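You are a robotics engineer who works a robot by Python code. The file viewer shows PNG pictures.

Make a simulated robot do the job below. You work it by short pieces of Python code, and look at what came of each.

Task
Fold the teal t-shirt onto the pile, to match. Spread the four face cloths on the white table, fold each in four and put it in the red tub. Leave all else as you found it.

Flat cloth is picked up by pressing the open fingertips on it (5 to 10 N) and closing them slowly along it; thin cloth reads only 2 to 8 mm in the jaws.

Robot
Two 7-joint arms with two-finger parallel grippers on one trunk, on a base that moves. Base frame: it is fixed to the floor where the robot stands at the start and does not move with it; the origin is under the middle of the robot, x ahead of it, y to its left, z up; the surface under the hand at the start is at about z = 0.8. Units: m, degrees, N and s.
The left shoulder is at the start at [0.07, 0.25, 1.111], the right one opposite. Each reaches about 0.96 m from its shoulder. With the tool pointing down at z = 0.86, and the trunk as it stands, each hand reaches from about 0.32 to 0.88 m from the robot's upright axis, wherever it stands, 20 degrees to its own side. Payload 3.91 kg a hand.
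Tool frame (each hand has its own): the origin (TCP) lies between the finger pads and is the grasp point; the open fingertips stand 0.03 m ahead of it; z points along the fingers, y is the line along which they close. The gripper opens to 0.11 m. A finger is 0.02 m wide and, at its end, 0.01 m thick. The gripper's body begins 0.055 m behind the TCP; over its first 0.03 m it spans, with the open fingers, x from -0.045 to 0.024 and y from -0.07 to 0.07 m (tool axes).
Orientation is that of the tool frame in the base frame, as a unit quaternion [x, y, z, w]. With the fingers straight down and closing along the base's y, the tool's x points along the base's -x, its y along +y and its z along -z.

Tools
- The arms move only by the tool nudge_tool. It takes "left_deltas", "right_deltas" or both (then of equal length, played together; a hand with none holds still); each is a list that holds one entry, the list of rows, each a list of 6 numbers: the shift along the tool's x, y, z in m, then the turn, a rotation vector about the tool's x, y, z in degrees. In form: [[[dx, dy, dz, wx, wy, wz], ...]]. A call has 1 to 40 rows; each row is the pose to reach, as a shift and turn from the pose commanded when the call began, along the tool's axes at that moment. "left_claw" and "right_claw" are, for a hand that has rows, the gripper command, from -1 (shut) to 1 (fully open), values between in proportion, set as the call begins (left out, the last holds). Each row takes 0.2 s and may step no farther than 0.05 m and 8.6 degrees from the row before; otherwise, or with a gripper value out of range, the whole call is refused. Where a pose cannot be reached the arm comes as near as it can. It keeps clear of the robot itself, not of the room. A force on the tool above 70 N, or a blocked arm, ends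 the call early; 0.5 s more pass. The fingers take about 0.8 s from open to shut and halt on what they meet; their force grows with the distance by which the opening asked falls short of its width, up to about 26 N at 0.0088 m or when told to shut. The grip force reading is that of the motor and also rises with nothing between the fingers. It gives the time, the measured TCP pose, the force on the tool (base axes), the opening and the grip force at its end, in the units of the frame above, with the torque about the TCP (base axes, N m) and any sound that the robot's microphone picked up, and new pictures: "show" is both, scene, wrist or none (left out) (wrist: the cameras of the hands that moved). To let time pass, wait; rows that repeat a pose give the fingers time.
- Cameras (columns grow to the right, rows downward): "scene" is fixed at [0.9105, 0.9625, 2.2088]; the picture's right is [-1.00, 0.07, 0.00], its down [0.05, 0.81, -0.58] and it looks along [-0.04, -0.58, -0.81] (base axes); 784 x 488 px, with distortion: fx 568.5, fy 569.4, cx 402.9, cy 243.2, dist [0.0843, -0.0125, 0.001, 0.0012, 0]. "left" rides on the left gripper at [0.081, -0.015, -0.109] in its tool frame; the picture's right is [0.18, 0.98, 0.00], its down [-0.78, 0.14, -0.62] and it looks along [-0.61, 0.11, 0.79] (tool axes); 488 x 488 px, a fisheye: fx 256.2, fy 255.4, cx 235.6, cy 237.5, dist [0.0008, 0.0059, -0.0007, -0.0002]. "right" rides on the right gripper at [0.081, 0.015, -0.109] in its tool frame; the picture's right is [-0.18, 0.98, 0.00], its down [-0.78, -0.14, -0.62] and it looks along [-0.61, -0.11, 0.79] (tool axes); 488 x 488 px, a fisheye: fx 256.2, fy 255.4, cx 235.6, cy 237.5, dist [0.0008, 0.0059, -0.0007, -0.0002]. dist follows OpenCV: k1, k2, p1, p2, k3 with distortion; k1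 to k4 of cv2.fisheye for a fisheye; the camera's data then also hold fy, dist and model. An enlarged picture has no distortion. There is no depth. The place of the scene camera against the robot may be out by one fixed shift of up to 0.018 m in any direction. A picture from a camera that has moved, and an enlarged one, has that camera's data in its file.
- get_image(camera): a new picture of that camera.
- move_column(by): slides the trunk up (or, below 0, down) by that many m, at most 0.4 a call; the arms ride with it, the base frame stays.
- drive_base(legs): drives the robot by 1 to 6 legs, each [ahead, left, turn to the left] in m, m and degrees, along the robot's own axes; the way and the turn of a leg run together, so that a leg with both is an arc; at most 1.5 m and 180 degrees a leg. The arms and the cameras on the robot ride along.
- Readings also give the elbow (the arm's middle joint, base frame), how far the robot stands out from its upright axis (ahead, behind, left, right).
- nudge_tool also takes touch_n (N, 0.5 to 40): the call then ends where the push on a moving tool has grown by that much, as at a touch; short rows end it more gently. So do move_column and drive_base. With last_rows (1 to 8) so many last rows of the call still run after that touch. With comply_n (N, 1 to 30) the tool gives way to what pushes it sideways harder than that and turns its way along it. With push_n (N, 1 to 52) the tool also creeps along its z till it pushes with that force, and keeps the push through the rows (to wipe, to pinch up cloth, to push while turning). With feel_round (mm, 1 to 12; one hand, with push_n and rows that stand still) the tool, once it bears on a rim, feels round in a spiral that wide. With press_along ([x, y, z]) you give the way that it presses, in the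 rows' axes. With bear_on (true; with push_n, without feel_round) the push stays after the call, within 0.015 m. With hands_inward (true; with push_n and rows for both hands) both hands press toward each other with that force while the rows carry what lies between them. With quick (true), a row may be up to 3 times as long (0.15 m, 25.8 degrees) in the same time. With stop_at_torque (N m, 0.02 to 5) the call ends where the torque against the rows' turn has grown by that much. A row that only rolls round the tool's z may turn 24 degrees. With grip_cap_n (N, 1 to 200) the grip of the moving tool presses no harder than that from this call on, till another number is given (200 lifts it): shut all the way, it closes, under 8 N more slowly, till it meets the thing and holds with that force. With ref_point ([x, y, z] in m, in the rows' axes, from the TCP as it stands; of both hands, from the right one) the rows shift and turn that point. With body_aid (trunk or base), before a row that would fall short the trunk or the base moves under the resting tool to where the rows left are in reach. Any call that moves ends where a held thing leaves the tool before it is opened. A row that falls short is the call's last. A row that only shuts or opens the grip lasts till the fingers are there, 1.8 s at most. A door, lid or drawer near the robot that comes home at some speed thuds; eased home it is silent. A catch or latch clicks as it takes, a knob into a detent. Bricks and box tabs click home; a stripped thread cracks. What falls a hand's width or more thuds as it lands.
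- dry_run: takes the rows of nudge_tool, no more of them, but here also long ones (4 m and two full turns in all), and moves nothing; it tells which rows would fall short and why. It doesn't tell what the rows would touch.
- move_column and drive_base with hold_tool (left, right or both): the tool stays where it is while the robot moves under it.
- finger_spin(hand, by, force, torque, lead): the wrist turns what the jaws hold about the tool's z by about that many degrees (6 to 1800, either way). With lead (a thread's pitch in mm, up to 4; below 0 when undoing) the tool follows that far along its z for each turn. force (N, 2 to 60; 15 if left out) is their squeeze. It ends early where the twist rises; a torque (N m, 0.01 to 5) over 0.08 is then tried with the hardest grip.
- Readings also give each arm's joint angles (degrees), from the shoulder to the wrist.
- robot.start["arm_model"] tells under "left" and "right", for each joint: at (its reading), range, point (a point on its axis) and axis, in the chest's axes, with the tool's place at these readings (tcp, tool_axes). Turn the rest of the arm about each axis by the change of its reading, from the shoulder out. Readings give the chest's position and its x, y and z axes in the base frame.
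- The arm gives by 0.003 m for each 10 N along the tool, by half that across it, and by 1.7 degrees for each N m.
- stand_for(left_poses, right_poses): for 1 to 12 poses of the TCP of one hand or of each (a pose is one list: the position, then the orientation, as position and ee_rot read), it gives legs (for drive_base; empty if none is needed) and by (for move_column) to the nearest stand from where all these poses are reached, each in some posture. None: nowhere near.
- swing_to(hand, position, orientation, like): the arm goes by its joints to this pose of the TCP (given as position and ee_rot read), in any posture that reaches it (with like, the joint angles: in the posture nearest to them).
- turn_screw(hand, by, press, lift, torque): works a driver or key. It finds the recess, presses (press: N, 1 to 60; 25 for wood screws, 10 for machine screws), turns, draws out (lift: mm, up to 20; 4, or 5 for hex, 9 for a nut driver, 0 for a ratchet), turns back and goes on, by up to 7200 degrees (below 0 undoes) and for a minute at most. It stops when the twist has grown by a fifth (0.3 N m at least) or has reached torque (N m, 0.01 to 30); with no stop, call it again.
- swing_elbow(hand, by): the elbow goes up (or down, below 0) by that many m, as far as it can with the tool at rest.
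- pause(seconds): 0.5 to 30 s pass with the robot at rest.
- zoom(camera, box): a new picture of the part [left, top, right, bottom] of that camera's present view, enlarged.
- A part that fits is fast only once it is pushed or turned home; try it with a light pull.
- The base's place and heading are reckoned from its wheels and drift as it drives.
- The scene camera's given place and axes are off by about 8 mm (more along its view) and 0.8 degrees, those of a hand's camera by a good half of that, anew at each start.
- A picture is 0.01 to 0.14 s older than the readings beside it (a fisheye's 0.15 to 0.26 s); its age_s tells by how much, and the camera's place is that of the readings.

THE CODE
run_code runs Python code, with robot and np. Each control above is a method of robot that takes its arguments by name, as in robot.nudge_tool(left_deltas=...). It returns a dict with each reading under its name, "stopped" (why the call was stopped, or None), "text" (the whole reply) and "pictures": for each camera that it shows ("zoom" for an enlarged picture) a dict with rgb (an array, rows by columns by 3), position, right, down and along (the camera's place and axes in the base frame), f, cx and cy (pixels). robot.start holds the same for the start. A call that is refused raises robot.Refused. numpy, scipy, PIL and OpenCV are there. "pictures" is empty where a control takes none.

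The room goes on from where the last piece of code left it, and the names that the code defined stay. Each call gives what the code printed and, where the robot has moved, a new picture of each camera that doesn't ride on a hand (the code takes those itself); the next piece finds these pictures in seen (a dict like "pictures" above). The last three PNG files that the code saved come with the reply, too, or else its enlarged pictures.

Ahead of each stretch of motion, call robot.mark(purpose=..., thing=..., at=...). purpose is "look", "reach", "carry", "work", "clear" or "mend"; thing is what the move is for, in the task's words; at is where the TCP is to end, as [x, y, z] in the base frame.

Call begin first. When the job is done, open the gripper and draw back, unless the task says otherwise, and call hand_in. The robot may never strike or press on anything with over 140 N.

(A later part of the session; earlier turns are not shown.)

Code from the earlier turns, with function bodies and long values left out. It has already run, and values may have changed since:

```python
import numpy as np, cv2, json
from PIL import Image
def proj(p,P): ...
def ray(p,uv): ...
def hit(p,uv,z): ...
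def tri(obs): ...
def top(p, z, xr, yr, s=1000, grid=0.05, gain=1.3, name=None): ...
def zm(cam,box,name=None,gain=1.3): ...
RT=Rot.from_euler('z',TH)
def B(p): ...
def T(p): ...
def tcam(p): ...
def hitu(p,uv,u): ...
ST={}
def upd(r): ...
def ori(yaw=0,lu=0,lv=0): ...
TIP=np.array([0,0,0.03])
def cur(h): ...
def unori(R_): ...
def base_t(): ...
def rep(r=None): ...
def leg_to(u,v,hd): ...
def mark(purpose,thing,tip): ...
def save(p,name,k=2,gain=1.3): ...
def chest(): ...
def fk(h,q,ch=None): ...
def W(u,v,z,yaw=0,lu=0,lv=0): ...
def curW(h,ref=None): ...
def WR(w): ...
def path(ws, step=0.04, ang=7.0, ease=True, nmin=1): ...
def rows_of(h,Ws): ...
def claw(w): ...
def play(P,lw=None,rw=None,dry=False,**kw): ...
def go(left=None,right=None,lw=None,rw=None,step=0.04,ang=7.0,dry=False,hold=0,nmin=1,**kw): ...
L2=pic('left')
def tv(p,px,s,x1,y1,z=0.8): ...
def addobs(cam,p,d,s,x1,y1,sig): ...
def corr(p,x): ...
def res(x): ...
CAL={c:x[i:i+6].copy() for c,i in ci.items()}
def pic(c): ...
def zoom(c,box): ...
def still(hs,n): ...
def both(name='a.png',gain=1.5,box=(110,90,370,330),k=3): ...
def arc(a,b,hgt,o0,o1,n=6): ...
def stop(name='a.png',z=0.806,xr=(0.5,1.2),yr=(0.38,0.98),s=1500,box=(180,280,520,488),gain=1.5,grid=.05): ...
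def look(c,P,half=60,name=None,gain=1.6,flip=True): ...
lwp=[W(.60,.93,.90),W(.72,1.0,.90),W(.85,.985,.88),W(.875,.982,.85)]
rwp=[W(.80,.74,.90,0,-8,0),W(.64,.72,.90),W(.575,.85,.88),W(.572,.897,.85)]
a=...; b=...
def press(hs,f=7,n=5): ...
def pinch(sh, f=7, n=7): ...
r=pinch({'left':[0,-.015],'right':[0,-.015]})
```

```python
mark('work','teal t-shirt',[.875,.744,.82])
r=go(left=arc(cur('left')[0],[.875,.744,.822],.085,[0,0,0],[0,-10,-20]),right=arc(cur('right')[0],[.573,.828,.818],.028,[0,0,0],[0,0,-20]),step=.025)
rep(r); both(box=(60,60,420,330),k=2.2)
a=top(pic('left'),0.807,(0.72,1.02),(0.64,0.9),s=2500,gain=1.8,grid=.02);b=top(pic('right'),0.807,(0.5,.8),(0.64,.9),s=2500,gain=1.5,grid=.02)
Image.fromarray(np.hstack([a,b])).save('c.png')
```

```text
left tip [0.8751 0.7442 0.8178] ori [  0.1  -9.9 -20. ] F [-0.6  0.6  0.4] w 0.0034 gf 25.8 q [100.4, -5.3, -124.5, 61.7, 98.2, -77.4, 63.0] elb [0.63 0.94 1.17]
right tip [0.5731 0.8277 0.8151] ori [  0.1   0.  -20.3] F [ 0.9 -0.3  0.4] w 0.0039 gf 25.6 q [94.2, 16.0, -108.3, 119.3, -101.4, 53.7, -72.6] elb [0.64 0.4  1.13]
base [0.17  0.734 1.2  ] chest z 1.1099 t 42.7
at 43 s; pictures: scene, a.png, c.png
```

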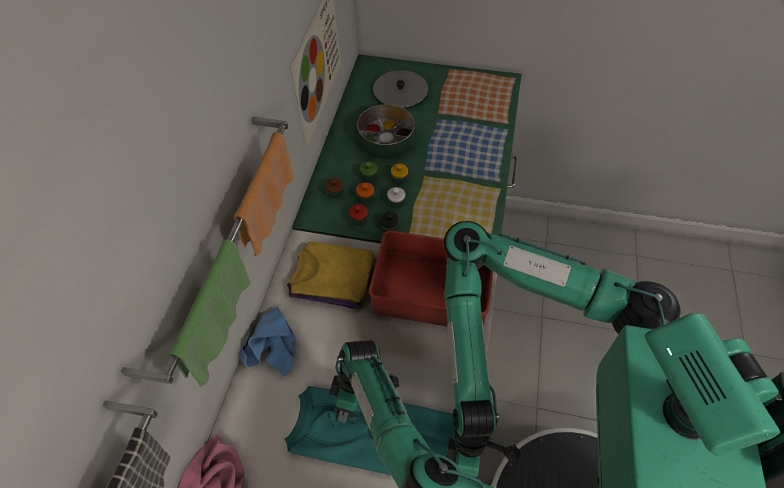

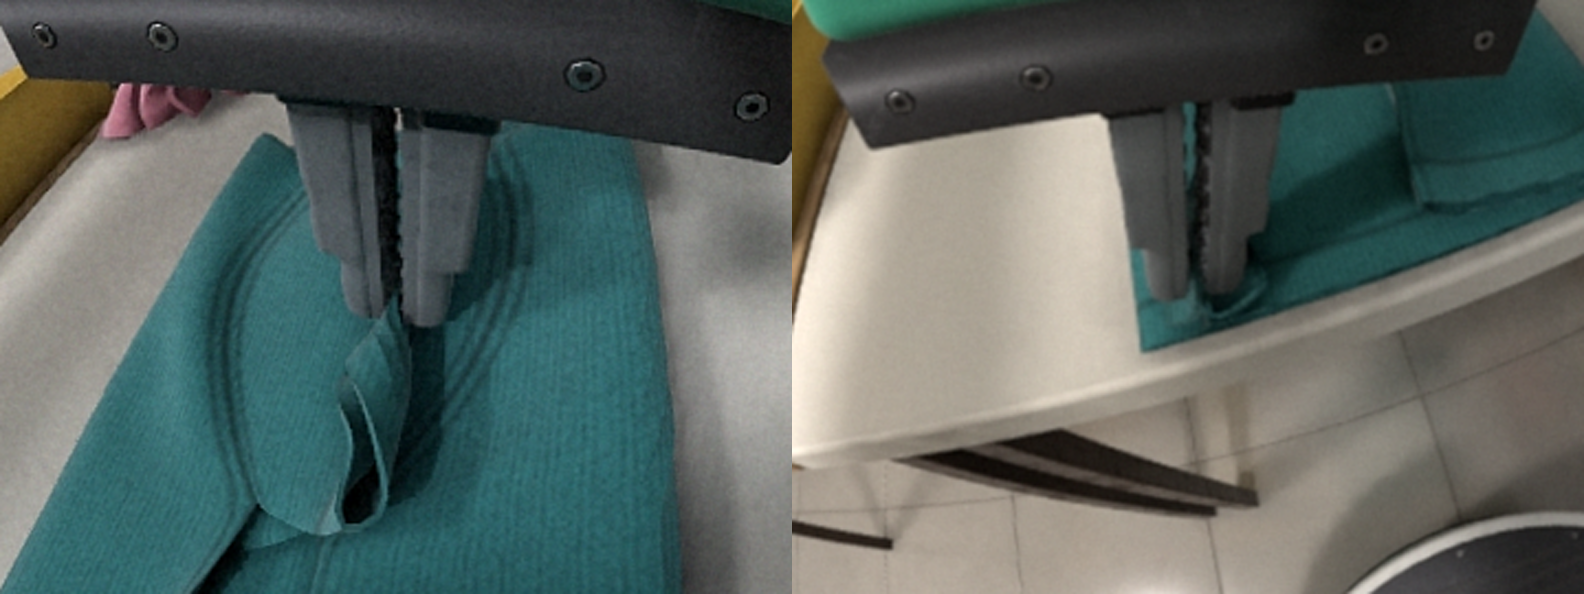

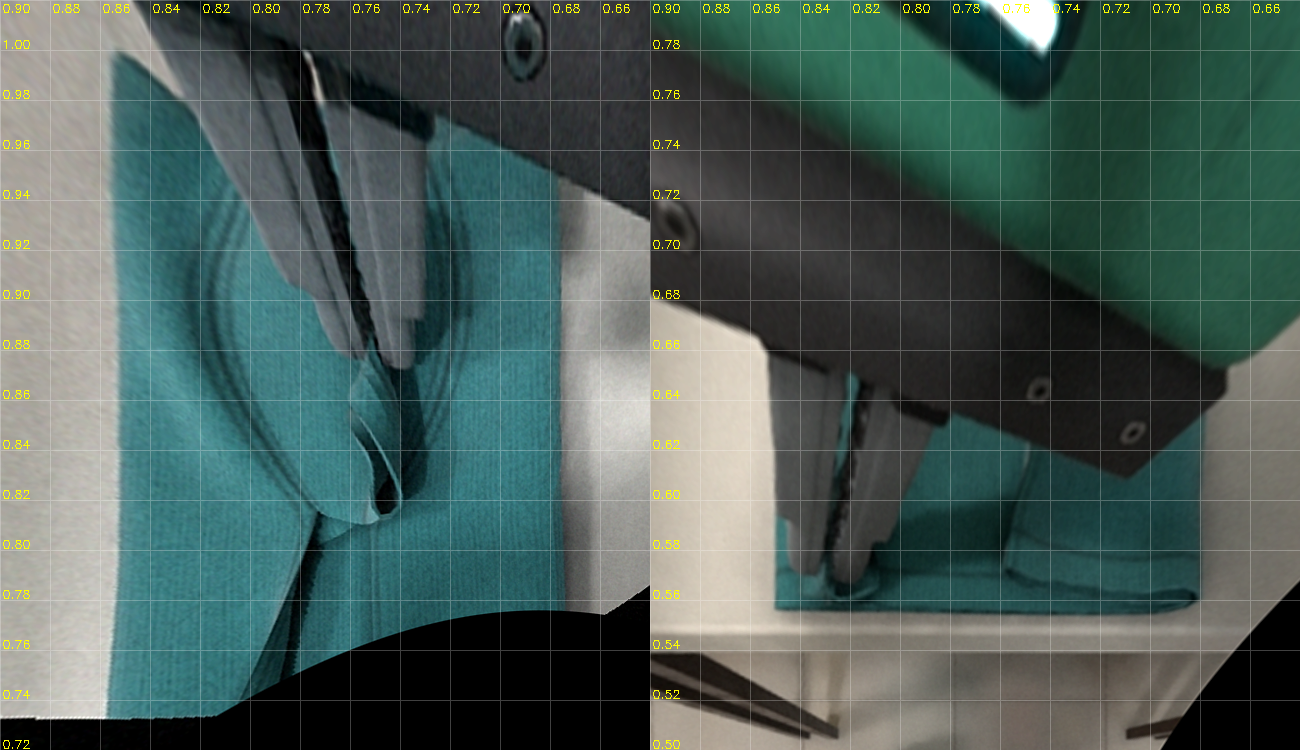

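```python
mark('clear','teal t-shirt',[.84,.66,.89])
P=path({'left':[W(.872,.738,.813,0,-10,-4),W(.870,.71,.811,0,-10,0),W(.868,.672,.811,0,-11,0),W(.85,.67,.88,0,-14,0)],
        'right':[W(.574,.822,.811,0,0,-4),W(.575,.795,.810),W(.575,.755,.811),W(.575,.73,.875)]},step=.018)
for h in P: P[h]=[curW(h)]*1+P[h]
r=play(P,lw=.014,rw=.014); rep(r); both(box=(60,60,420,330),k=2.2)
p=stop('b.png')
```

```text
left tip [0.8506 0.6706 0.8795] ori [  0.1 -14.1  -0.2] F [-0.5  0.3  0.7] w 0.0143 gf 0.0 q [104.6, 0.7, -114.4, 73.7, 97.6, -66.6, 70.1] elb [0.63 0.98 1.2 ]
right tip [0.5757 0.7305 0.875 ] ori [-0.1  0.2  0.1] F [-0.2  0.  -0.2] w 0.014 gf 0.0 q [106.9, 19.0, -108.5, 122.7, -83.0, 70.9, -78.8] elb [0.62 0.38 1.22]
base [0.17  0.734 1.2  ] chest z 1.11 t 46.1
at 46 s; pictures: scene, a.png, b.png
```

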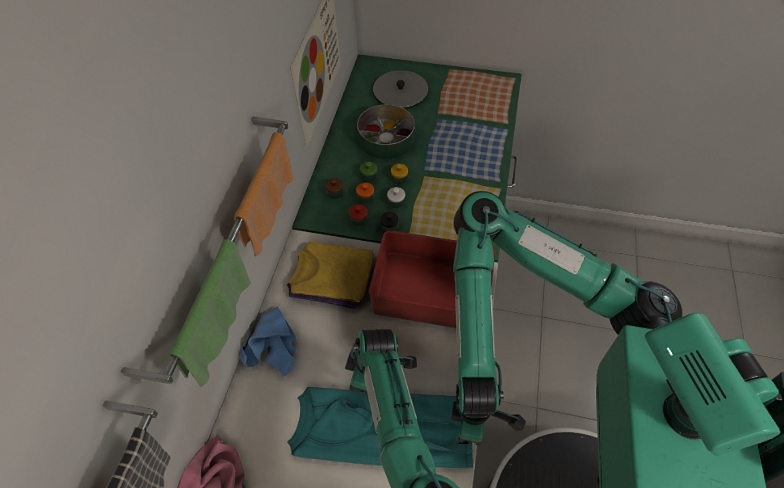

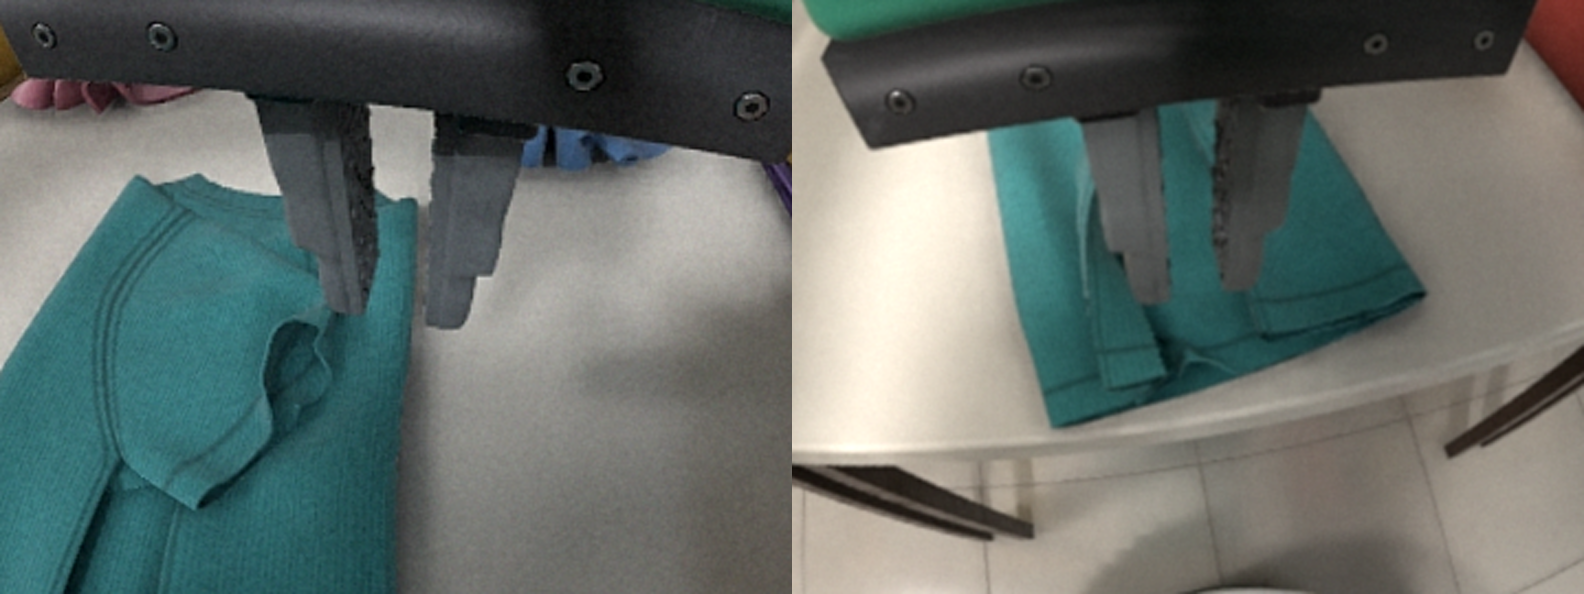

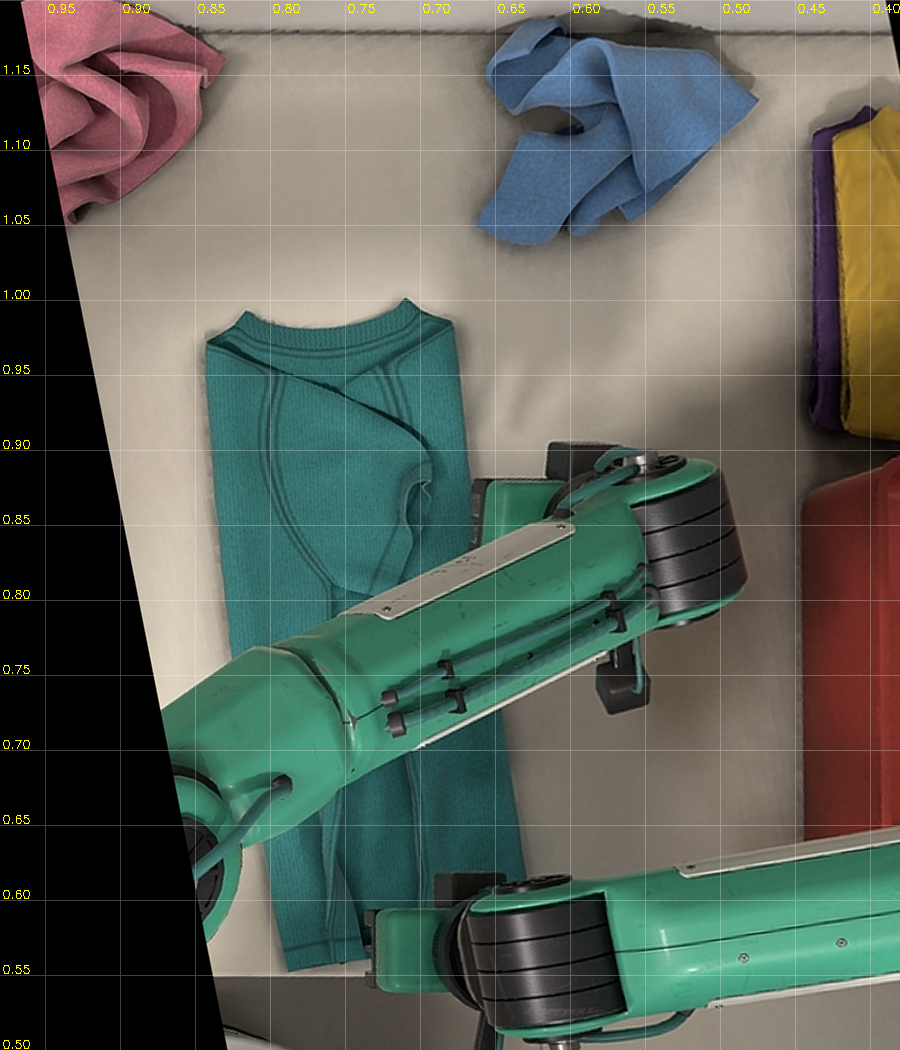

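```python
a=top(pic('left'),0.808,(0.72,1.04),(0.6,0.9),s=2400,gain=1.7,grid=.02);b=top(pic('right'),0.806,(0.5,.82),(0.56,.86),s=2400,gain=1.5,grid=.02)
Image.fromarray(np.hstack([a,b])).save('a.png')
zp=zoom('scene',[275,225,395,325]); top(zp,0.828,(0.86,1.2),(0.2,0.5),s=2600,gain=1.5,grid=.02,name='b.png')
look('right',[.58,.73,.806],75,'c.png')
```

```text
at 46 s; pictures: a.png, b.png, c.png
```

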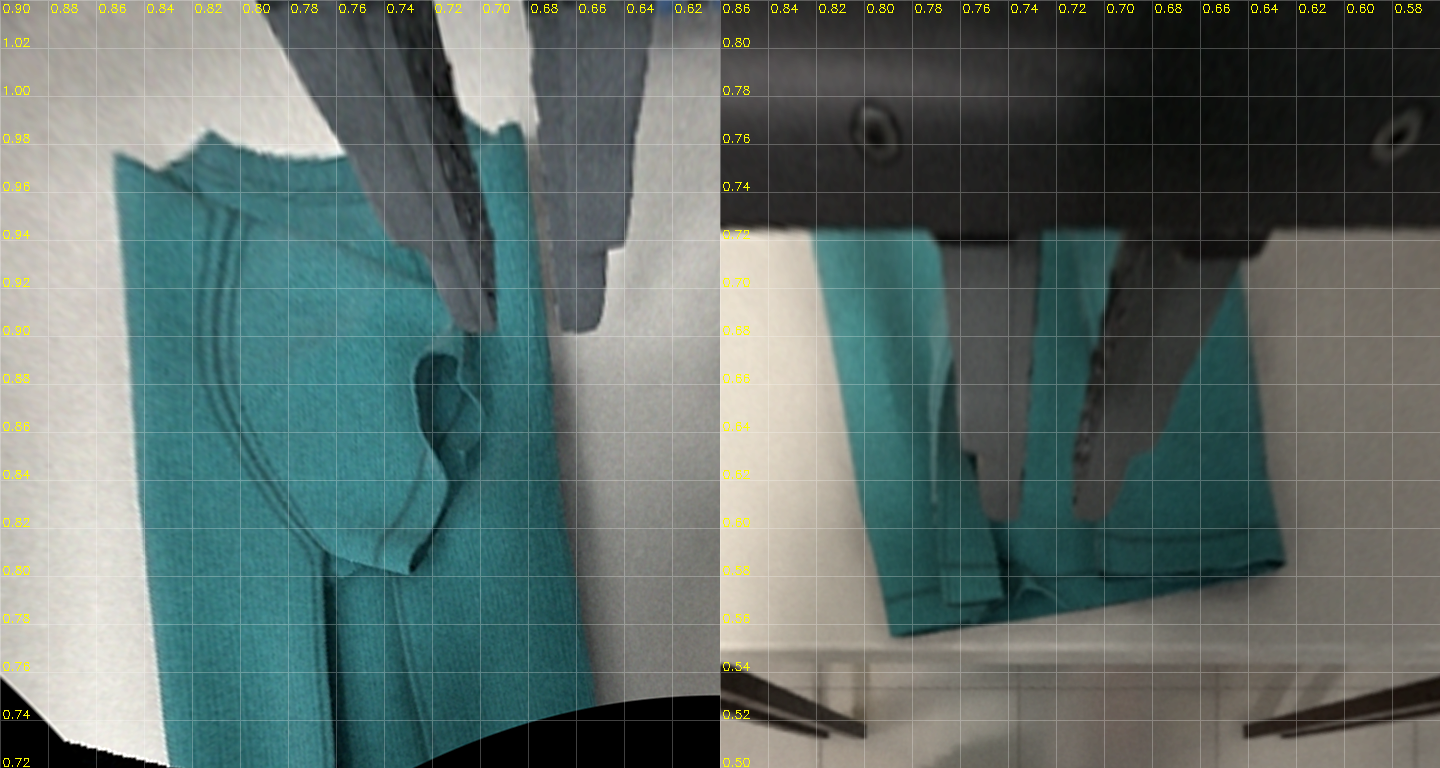

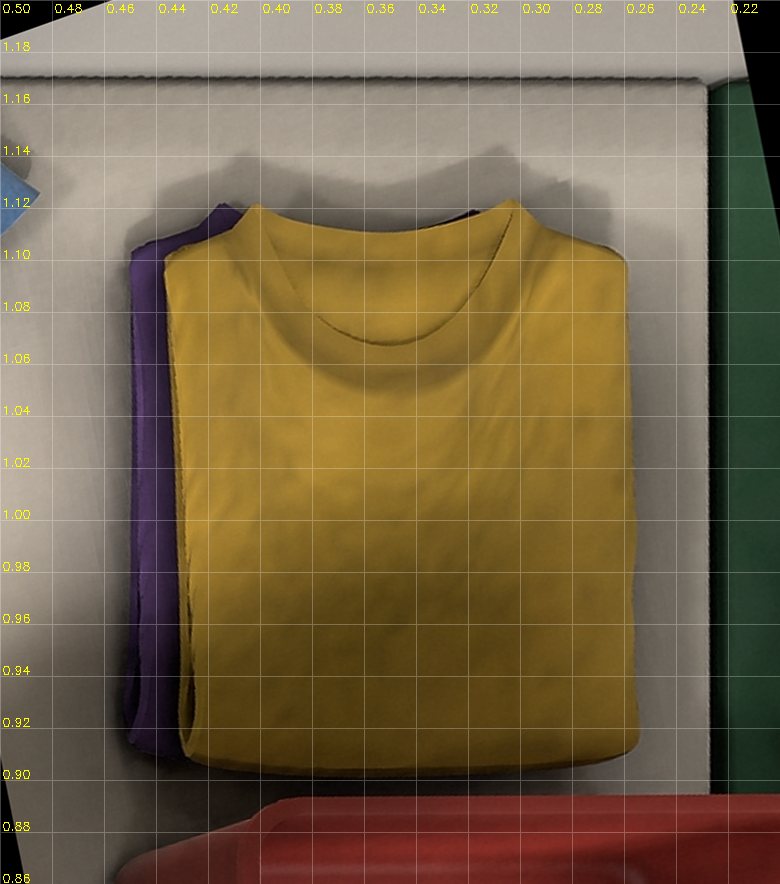

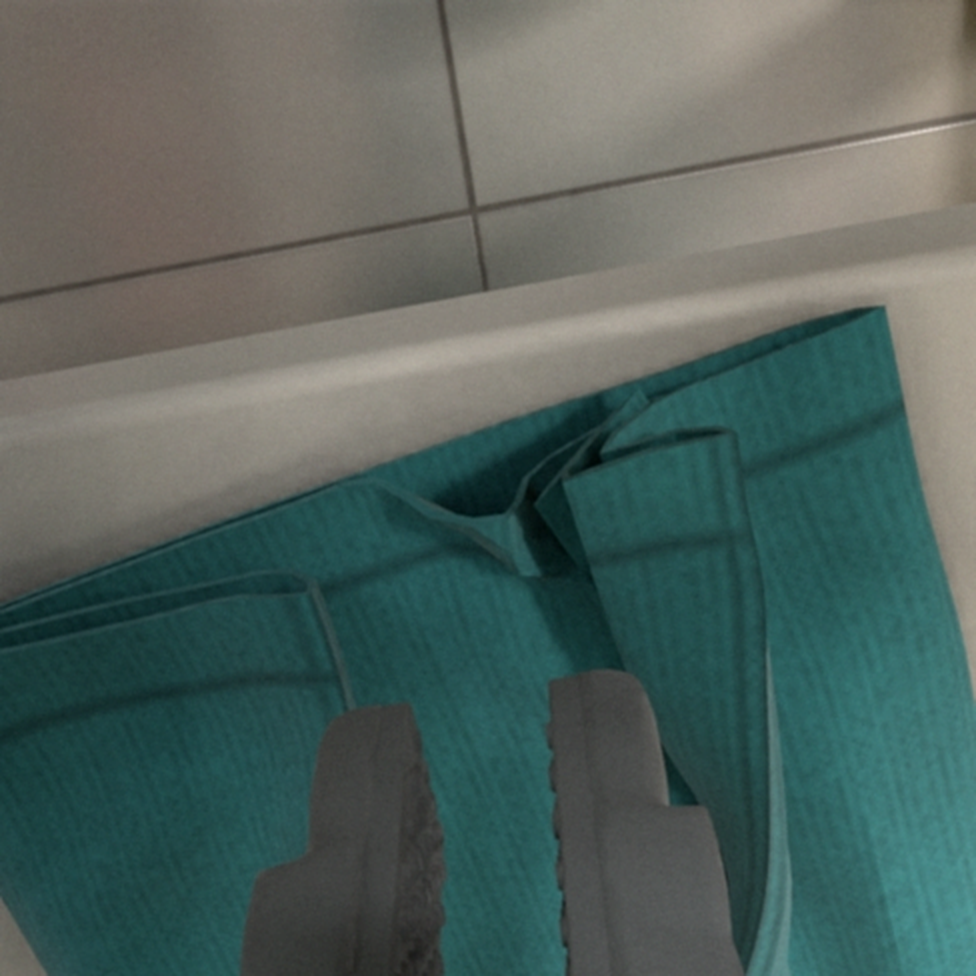

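```python
def pose7(w):
    R_=WR(w); return [float(x) for x in np.r_[B(w[:3]-R_.apply(TIP)),(RT*R_).as_quat()]]
def wrist(w): return w[:3]-WR(w).apply([0,0,1])*(0.03+0.19)
def shoulder(h,b,z=1.11):
    a=np.radians(b[2]); s=1 if h=='left' else -1
    return np.array([b[0]+.07*np.cos(a)-s*.25*np.sin(a),b[1]+.07*np.sin(a)+s*.25*np.cos(a),z])
lp=[W(.973,.833,.803,-85,6,12),W(.59,.78,.82,-82,-20,12)]; rp=[W(.985,.695,.803,-85,6,-12),W(.61,.645,.82,-82,-20,-12)]
print(robot.stand_for(left_poses=[pose7(w) for w in lp],right_poses=[pose7(w) for w in rp])['text'])
for bu in(.17,.22,.25):
    print(bu,[round(float(np.linalg.norm(wrist(w)-shoulder(h,(bu,.735,1)))),3) for h,ps in(('left',lp),('right',rp)) for w in ps])
for q4 in (2,20,30,140,144):
    q=list(ST['left_joint angles']); q[3]=q4; p,R_,pts=fk('left',q); print(q4,np.linalg.norm(pts[5]-pts[1]))
Sx=pic('scene')
for z in(1.15,1.2,1.25): print(hit(Sx,(598,365),z).round(3))
for uv in [(260,180),(365,170)]: print('leg',[hit(corr(L2,CAL['left']),np.array(q)/2,0).round(3) for q in [(278,165),(672,230)]]); break
```

```text
legs: [[0.3, -0.075, 0.0]]
by: 0.2
0.17 [0.773, 0.335, 0.786, 0.325]
0.22 [0.724, 0.294, 0.738, 0.281]
0.25 [0.695, 0.271, 0.709, 0.255]
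2 0.7705741240458347
20 0.7652566294328238
30 0.7541453619138618
140 0.302260492562529
144 0.27745809891102435
[0.362 0.644 1.15 ]
[0.375 0.669 1.2  ]
[0.389 0.693 1.25 ]
leg [array([0.593, 0.248, 0.   ]), array([0.587, 1.027, 0.   ])]
at 46 s; pictures: scene
```

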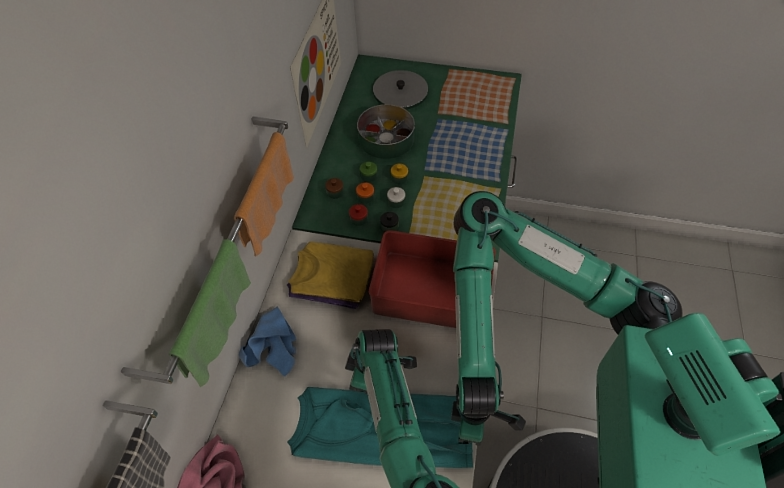

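```python
mark('reach','teal t-shirt',[.973,.833,.803])
r=upd(robot.drive_base(legs=[leg_to(0.222,0.734,1.2)])); rep(r)
lwp=[W(.91,.80,.90,-30,-8,8),W(.955,.835,.87,-70,2,12),W(.965,.833,.85,-85,6,12)]
rwp=[W(.68,.63,.90,-20,0,-6),W(.88,.665,.89,-62,2,-12),W(.975,.695,.85,-85,6,-12)]
r=go(left=lwp,right=rwp,dry=True)
r=go(left=lwp+[W(.973,.833,.803,-85,6,12),W(.8,.81,.87,-83,-5,12),W(.60,.78,.82,-82,-15,12),W(.54,.775,.82,-82,0,12)],right=rwp+[W(.985,.695,.803,-85,6,-12),W(.82,.67,.87,-83,-5,-12),W(.62,.645,.82,-82,-15,-12),W(.56,.637,.82,-82,0,-12)],dry=True)
```

```text
left tip [0.9041 0.6709 0.8781] ori [  0.1 -13.9  -0.2] F [-0.4  0.4  0.6] w 0.0143 gf 0.0 q [104.5, 0.7, -114.3, 73.6, 97.6, -66.6, 70.1] elb [0.68 0.98 1.2 ]
right tip [0.6289 0.7314 0.8745] ori [-0.1  0.3  0. ] F [0. 0. 0.] w 0.014 gf 0.1 q [106.9, 19.0, -108.5, 122.6, -82.9, 70.9, -78.8] elb [0.67 0.38 1.22]
base [0.226 0.736 0.9  ] chest z 1.1101 t 47.5
16 rows: every row is in reach
30 rows: every row is in reach
at 47 s; pictures: scene
```

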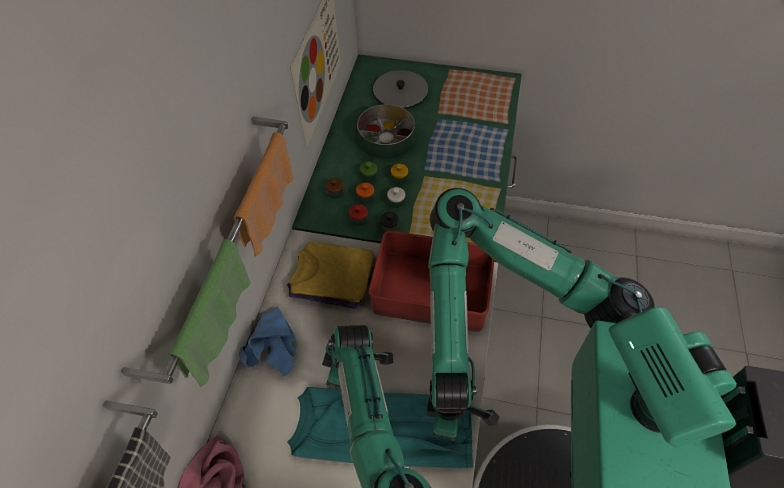

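```python
r=go(left=lwp,right=rwp,lw=.034,rw=.034); rep(r)
a=top(pic('left'),0.805,(0.84,1.06),(0.64,0.92),s=2700,gain=1.7,grid=.02);b=top(pic('right'),0.805,(0.84,1.06),(0.60,.88),s=2700,gain=1.5,grid=.02)
Image.fromarray(np.hstack([a,b])).save('a.png'); both('b.png',box=(60,60,420,330),k=2.2)
```

```text
left tip [0.9641 0.8334 0.8507] ori [-85.    5.9  11.9] F [ 0.3 -0.   0.1] w 0.0342 gf 0.0 q [91.5, 15.5, -101.2, 54.8, 110.5, -79.5, -49.8] elb [0.68 1.08 1.12]
right tip [0.9743 0.6945 0.8517] ori [-85.   6. -12.] F [ 0.1 -0.1 -0.4] w 0.0339 gf 0.0 q [94.3, 11.9, -108.3, 51.7, -62.4, 76.3, -58.8] elb [0.7  0.43 1.14]
base [0.226 0.736 0.9  ] chest z 1.1113 t 51.7
at 52 s; pictures: scene, a.png, b.png
```

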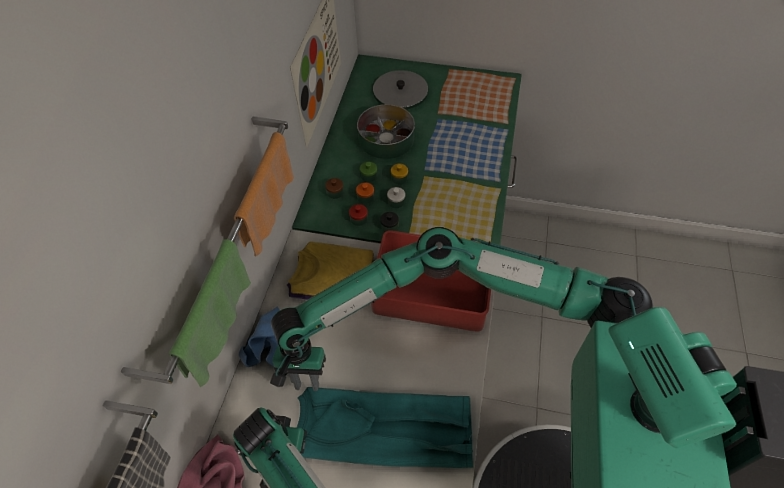

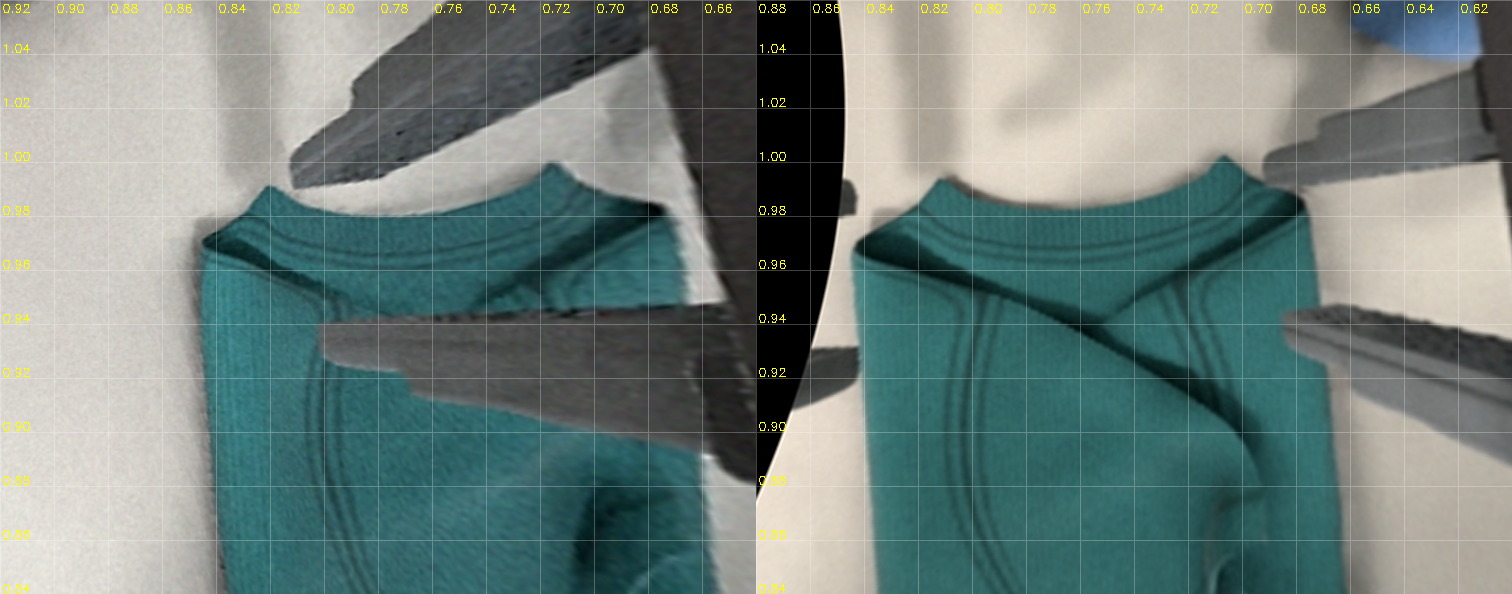

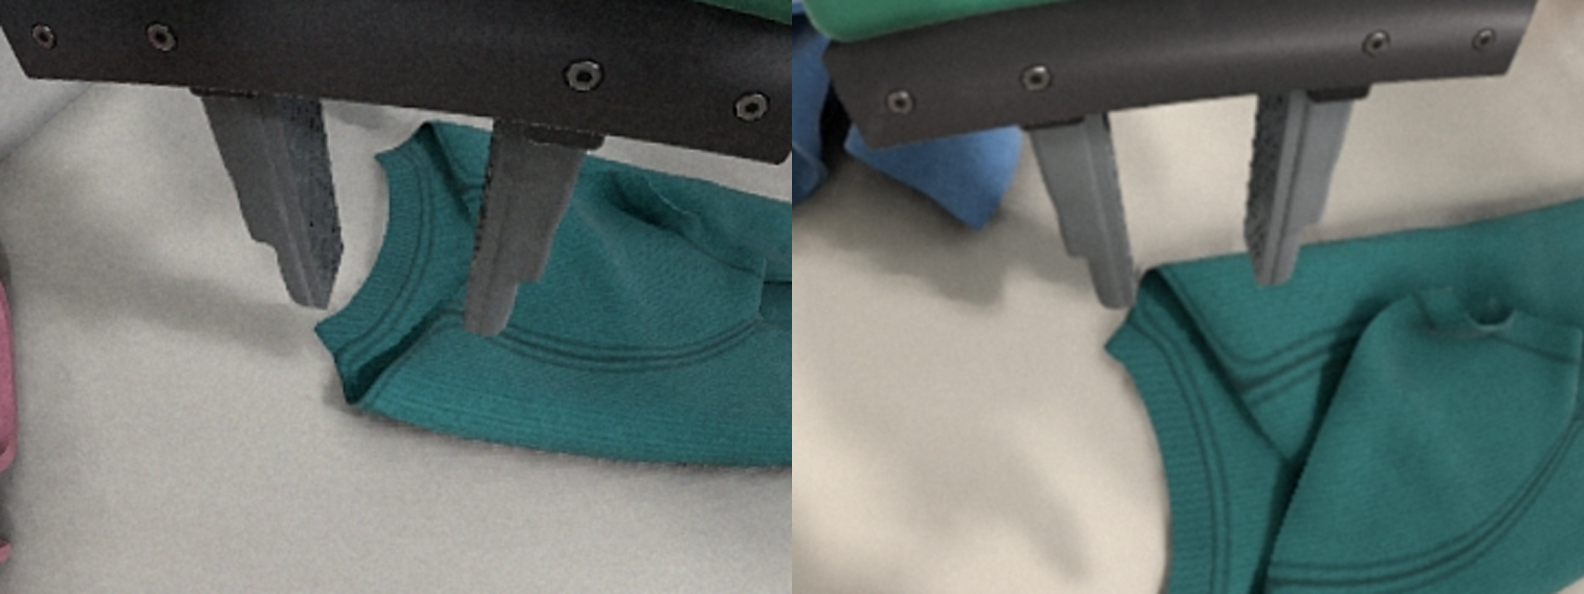

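```python
r=go(left=[W(.9695,.8335,.809,-85,6,12)],right=[W(.978,.691,.813,-85,6,-12)],step=.03)
r=press(['left','right']); rep(r); both()
```

```text
left tip [0.9685 0.8307 0.8011] ori [-84.8   5.6  12.2] F [0.9 0.6 7.6] w 0.0342 gf 0.1 q [86.8, 13.8, -100.6, 51.2, 108.2, -76.7, -51.9] elb [0.68 1.07 1.09]
right tip [0.9772 0.6927 0.8063] ori [-85.    6.1 -12.1] F [ 0.3 -0.8  7. ] w 0.0339 gf 0.2 q [90.2, 10.6, -108.6, 48.4, -63.7, 74.0, -61.0] elb [0.7  0.44 1.11]
base [0.226 0.736 0.9  ] chest z 1.1115 t 54.9
at 55 s; pictures: scene, a.png
```

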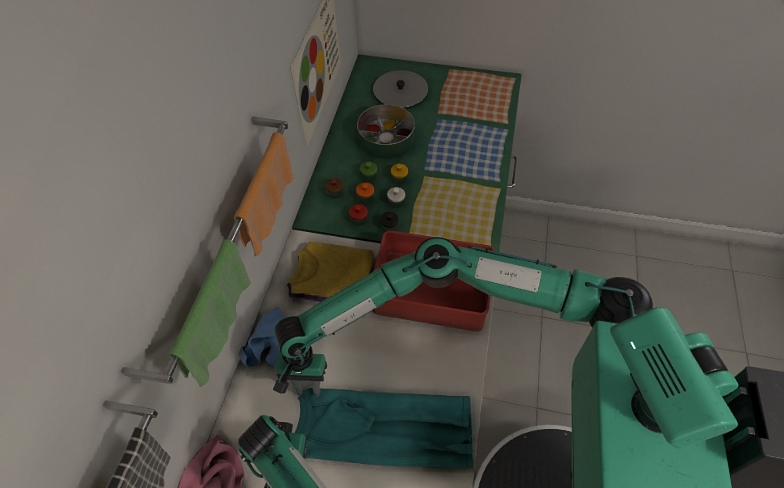

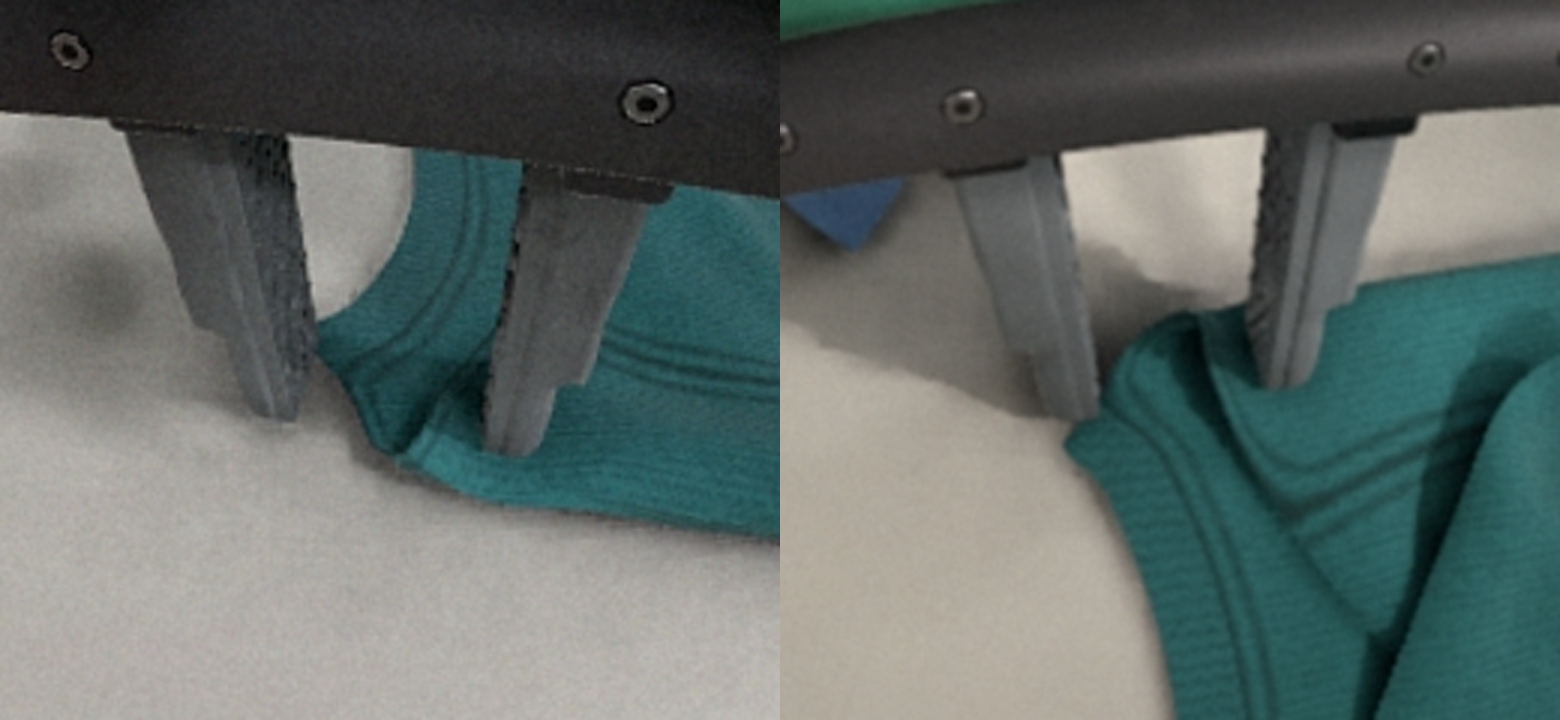

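```python
mark('work','teal t-shirt',[.97,.831,.803])
r=pinch({'left':[0,0],'right':[0,0]},n=6); rep(r); both()
a=look('left',cur('left')[0],35);b=look('right',cur('right')[0],35)
Image.fromarray(np.clip(np.hstack([a['rgb'][::-1,::-1],b['rgb'][::-1,::-1]])*1.8,0,255).astype(np.uint8)).resize((1464,732)).save('b.png')
```

```text
left tip [0.9678 0.8298 0.8017] ori [-85.3   6.2  12.4] F [-0.8 -1.   8. ] w 0.0056 gf 6.2 q [86.6, 13.5, -100.2, 50.5, 108.3, -77.4, -52.5] elb [0.68 1.07 1.08]
right tip [0.9767 0.6936 0.807 ] ori [-85.    5.7 -12.1] F [-0.6 -0.2  6.8] w 0.0036 gf 25.7 q [90.3, 10.8, -108.6, 48.9, -63.9, 73.7, -60.7] elb [0.7  0.44 1.11]
base [0.226 0.736 0.9  ] chest z 1.1113 t 59.2
at 59 s; pictures: scene, a.png, b.png
```

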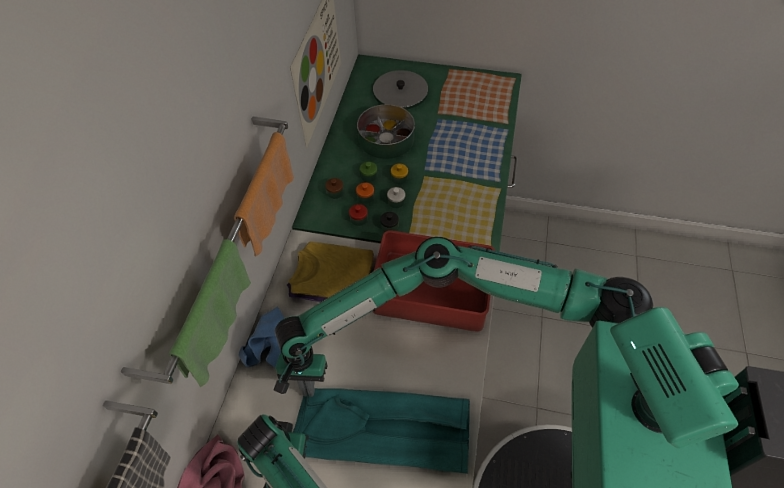

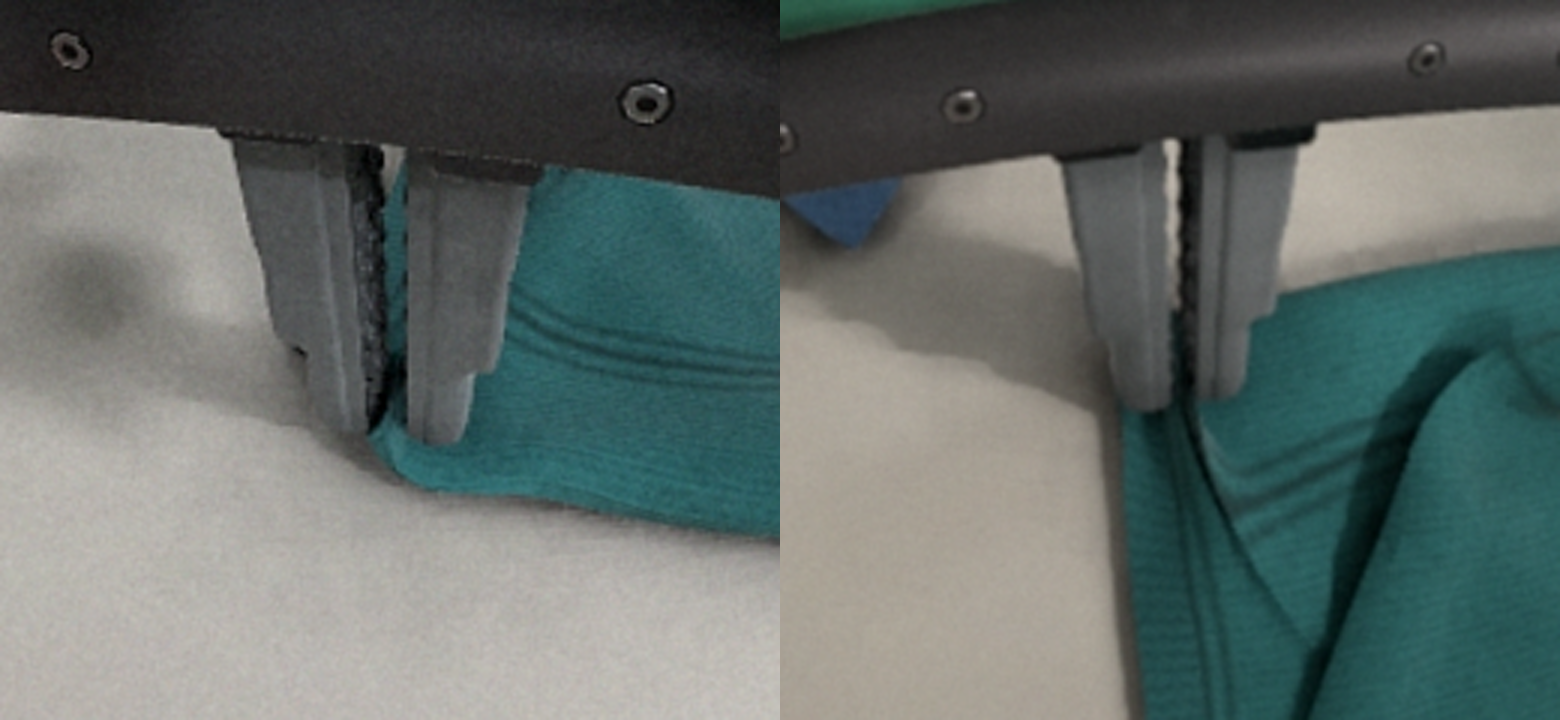

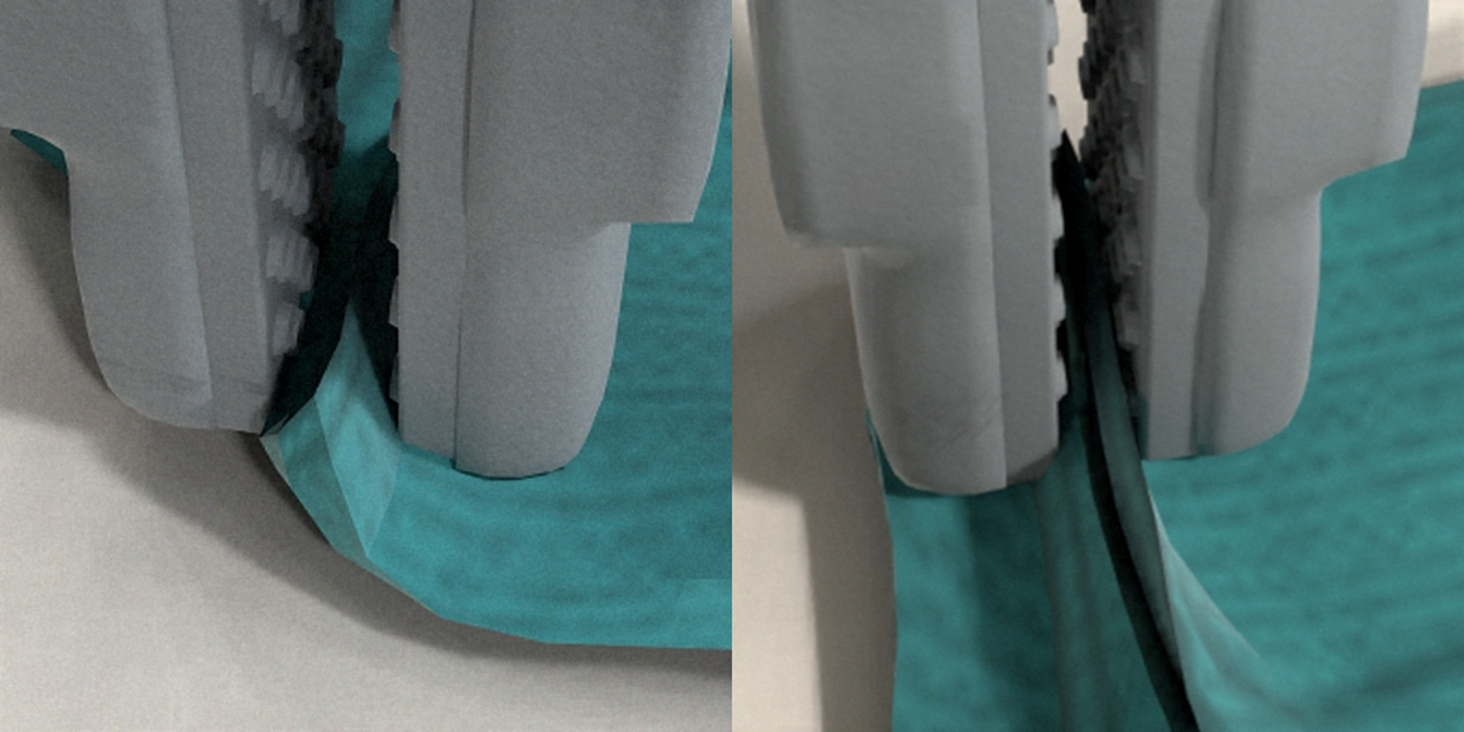

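```python
p=stop('a.png',z=.804,xr=(0.52,1.05),yr=(0.56,0.92),s=2000,box=(270,360,500,488),grid=.02)
```

```text
at 59 s; pictures: a.png
```

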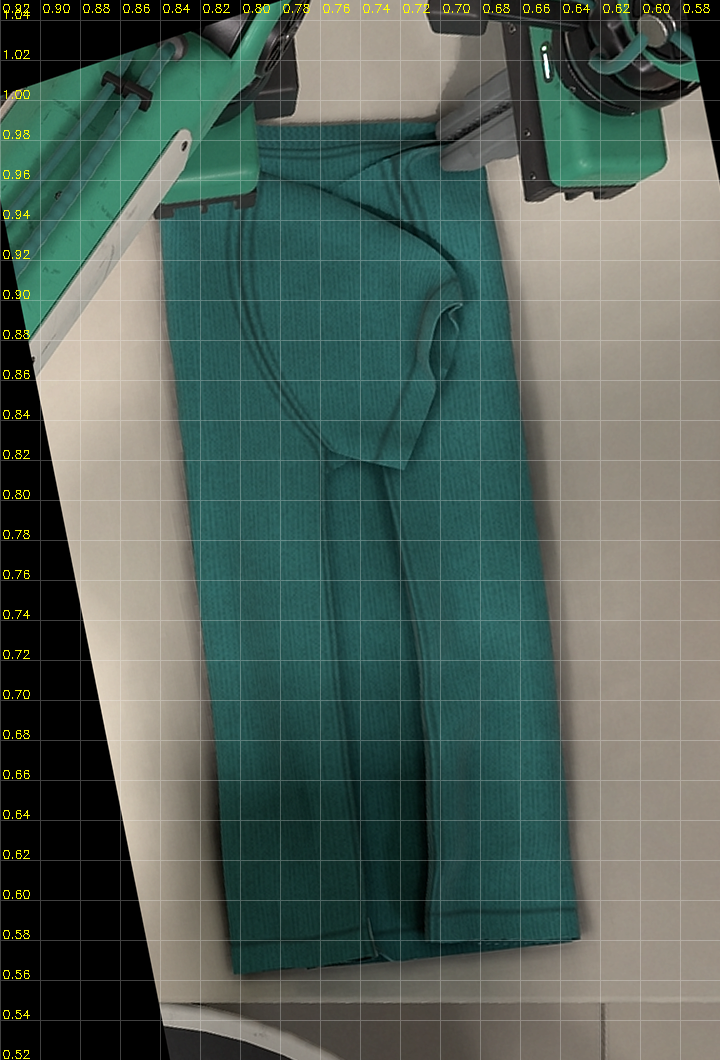

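```python
mark('work','teal t-shirt',[.586,.787,.82])
r=go(left=[W(.945,.828,.85,-85,2,12),W(.86,.818,.905,-85,-5,12),W(.76,.807,.915,-84,-10,12),W(.67,.797,.885,-84,-14,12)],
     right=[W(.956,.692,.854,-85,2,-12),W(.874,.682,.909,-85,-5,-12),W(.777,.671,.919,-84,-10,-12),W(.689,.661,.889,-84,-14,-12)],step=.025)
rep(r); both('b.png',box=(30,30,450,330),k=1.9)
p=stop('a.png',z=.804,xr=(0.5,.95),yr=(0.56,0.92),s=2000,box=(300,360,510,488),grid=.02)
```

```text
left tip [0.6695 0.7953 0.8808] ori [-84.  -14.1  11.8] F [-0.3 -0.4  1.1] w 0.0045 gf 2.7 q [102.2, 33.3, -106.1, 131.0, 75.1, -66.4, 16.1] elb [0.62 1.2  1.18]
right tip [0.6892 0.6605 0.8867] ori [-84.  -13.7 -11.8] F [0.4 0.7 0.1] w 0.0034 gf 26.2 q [113.8, 36.2, -118.2, 130.9, -100.3, 56.8, 1.7] elb [0.61 0.27 1.24]
base [0.226 0.736 0.9  ] chest z 1.1106 t 62.9
at 63 s; pictures: scene, b.png, a.png
```

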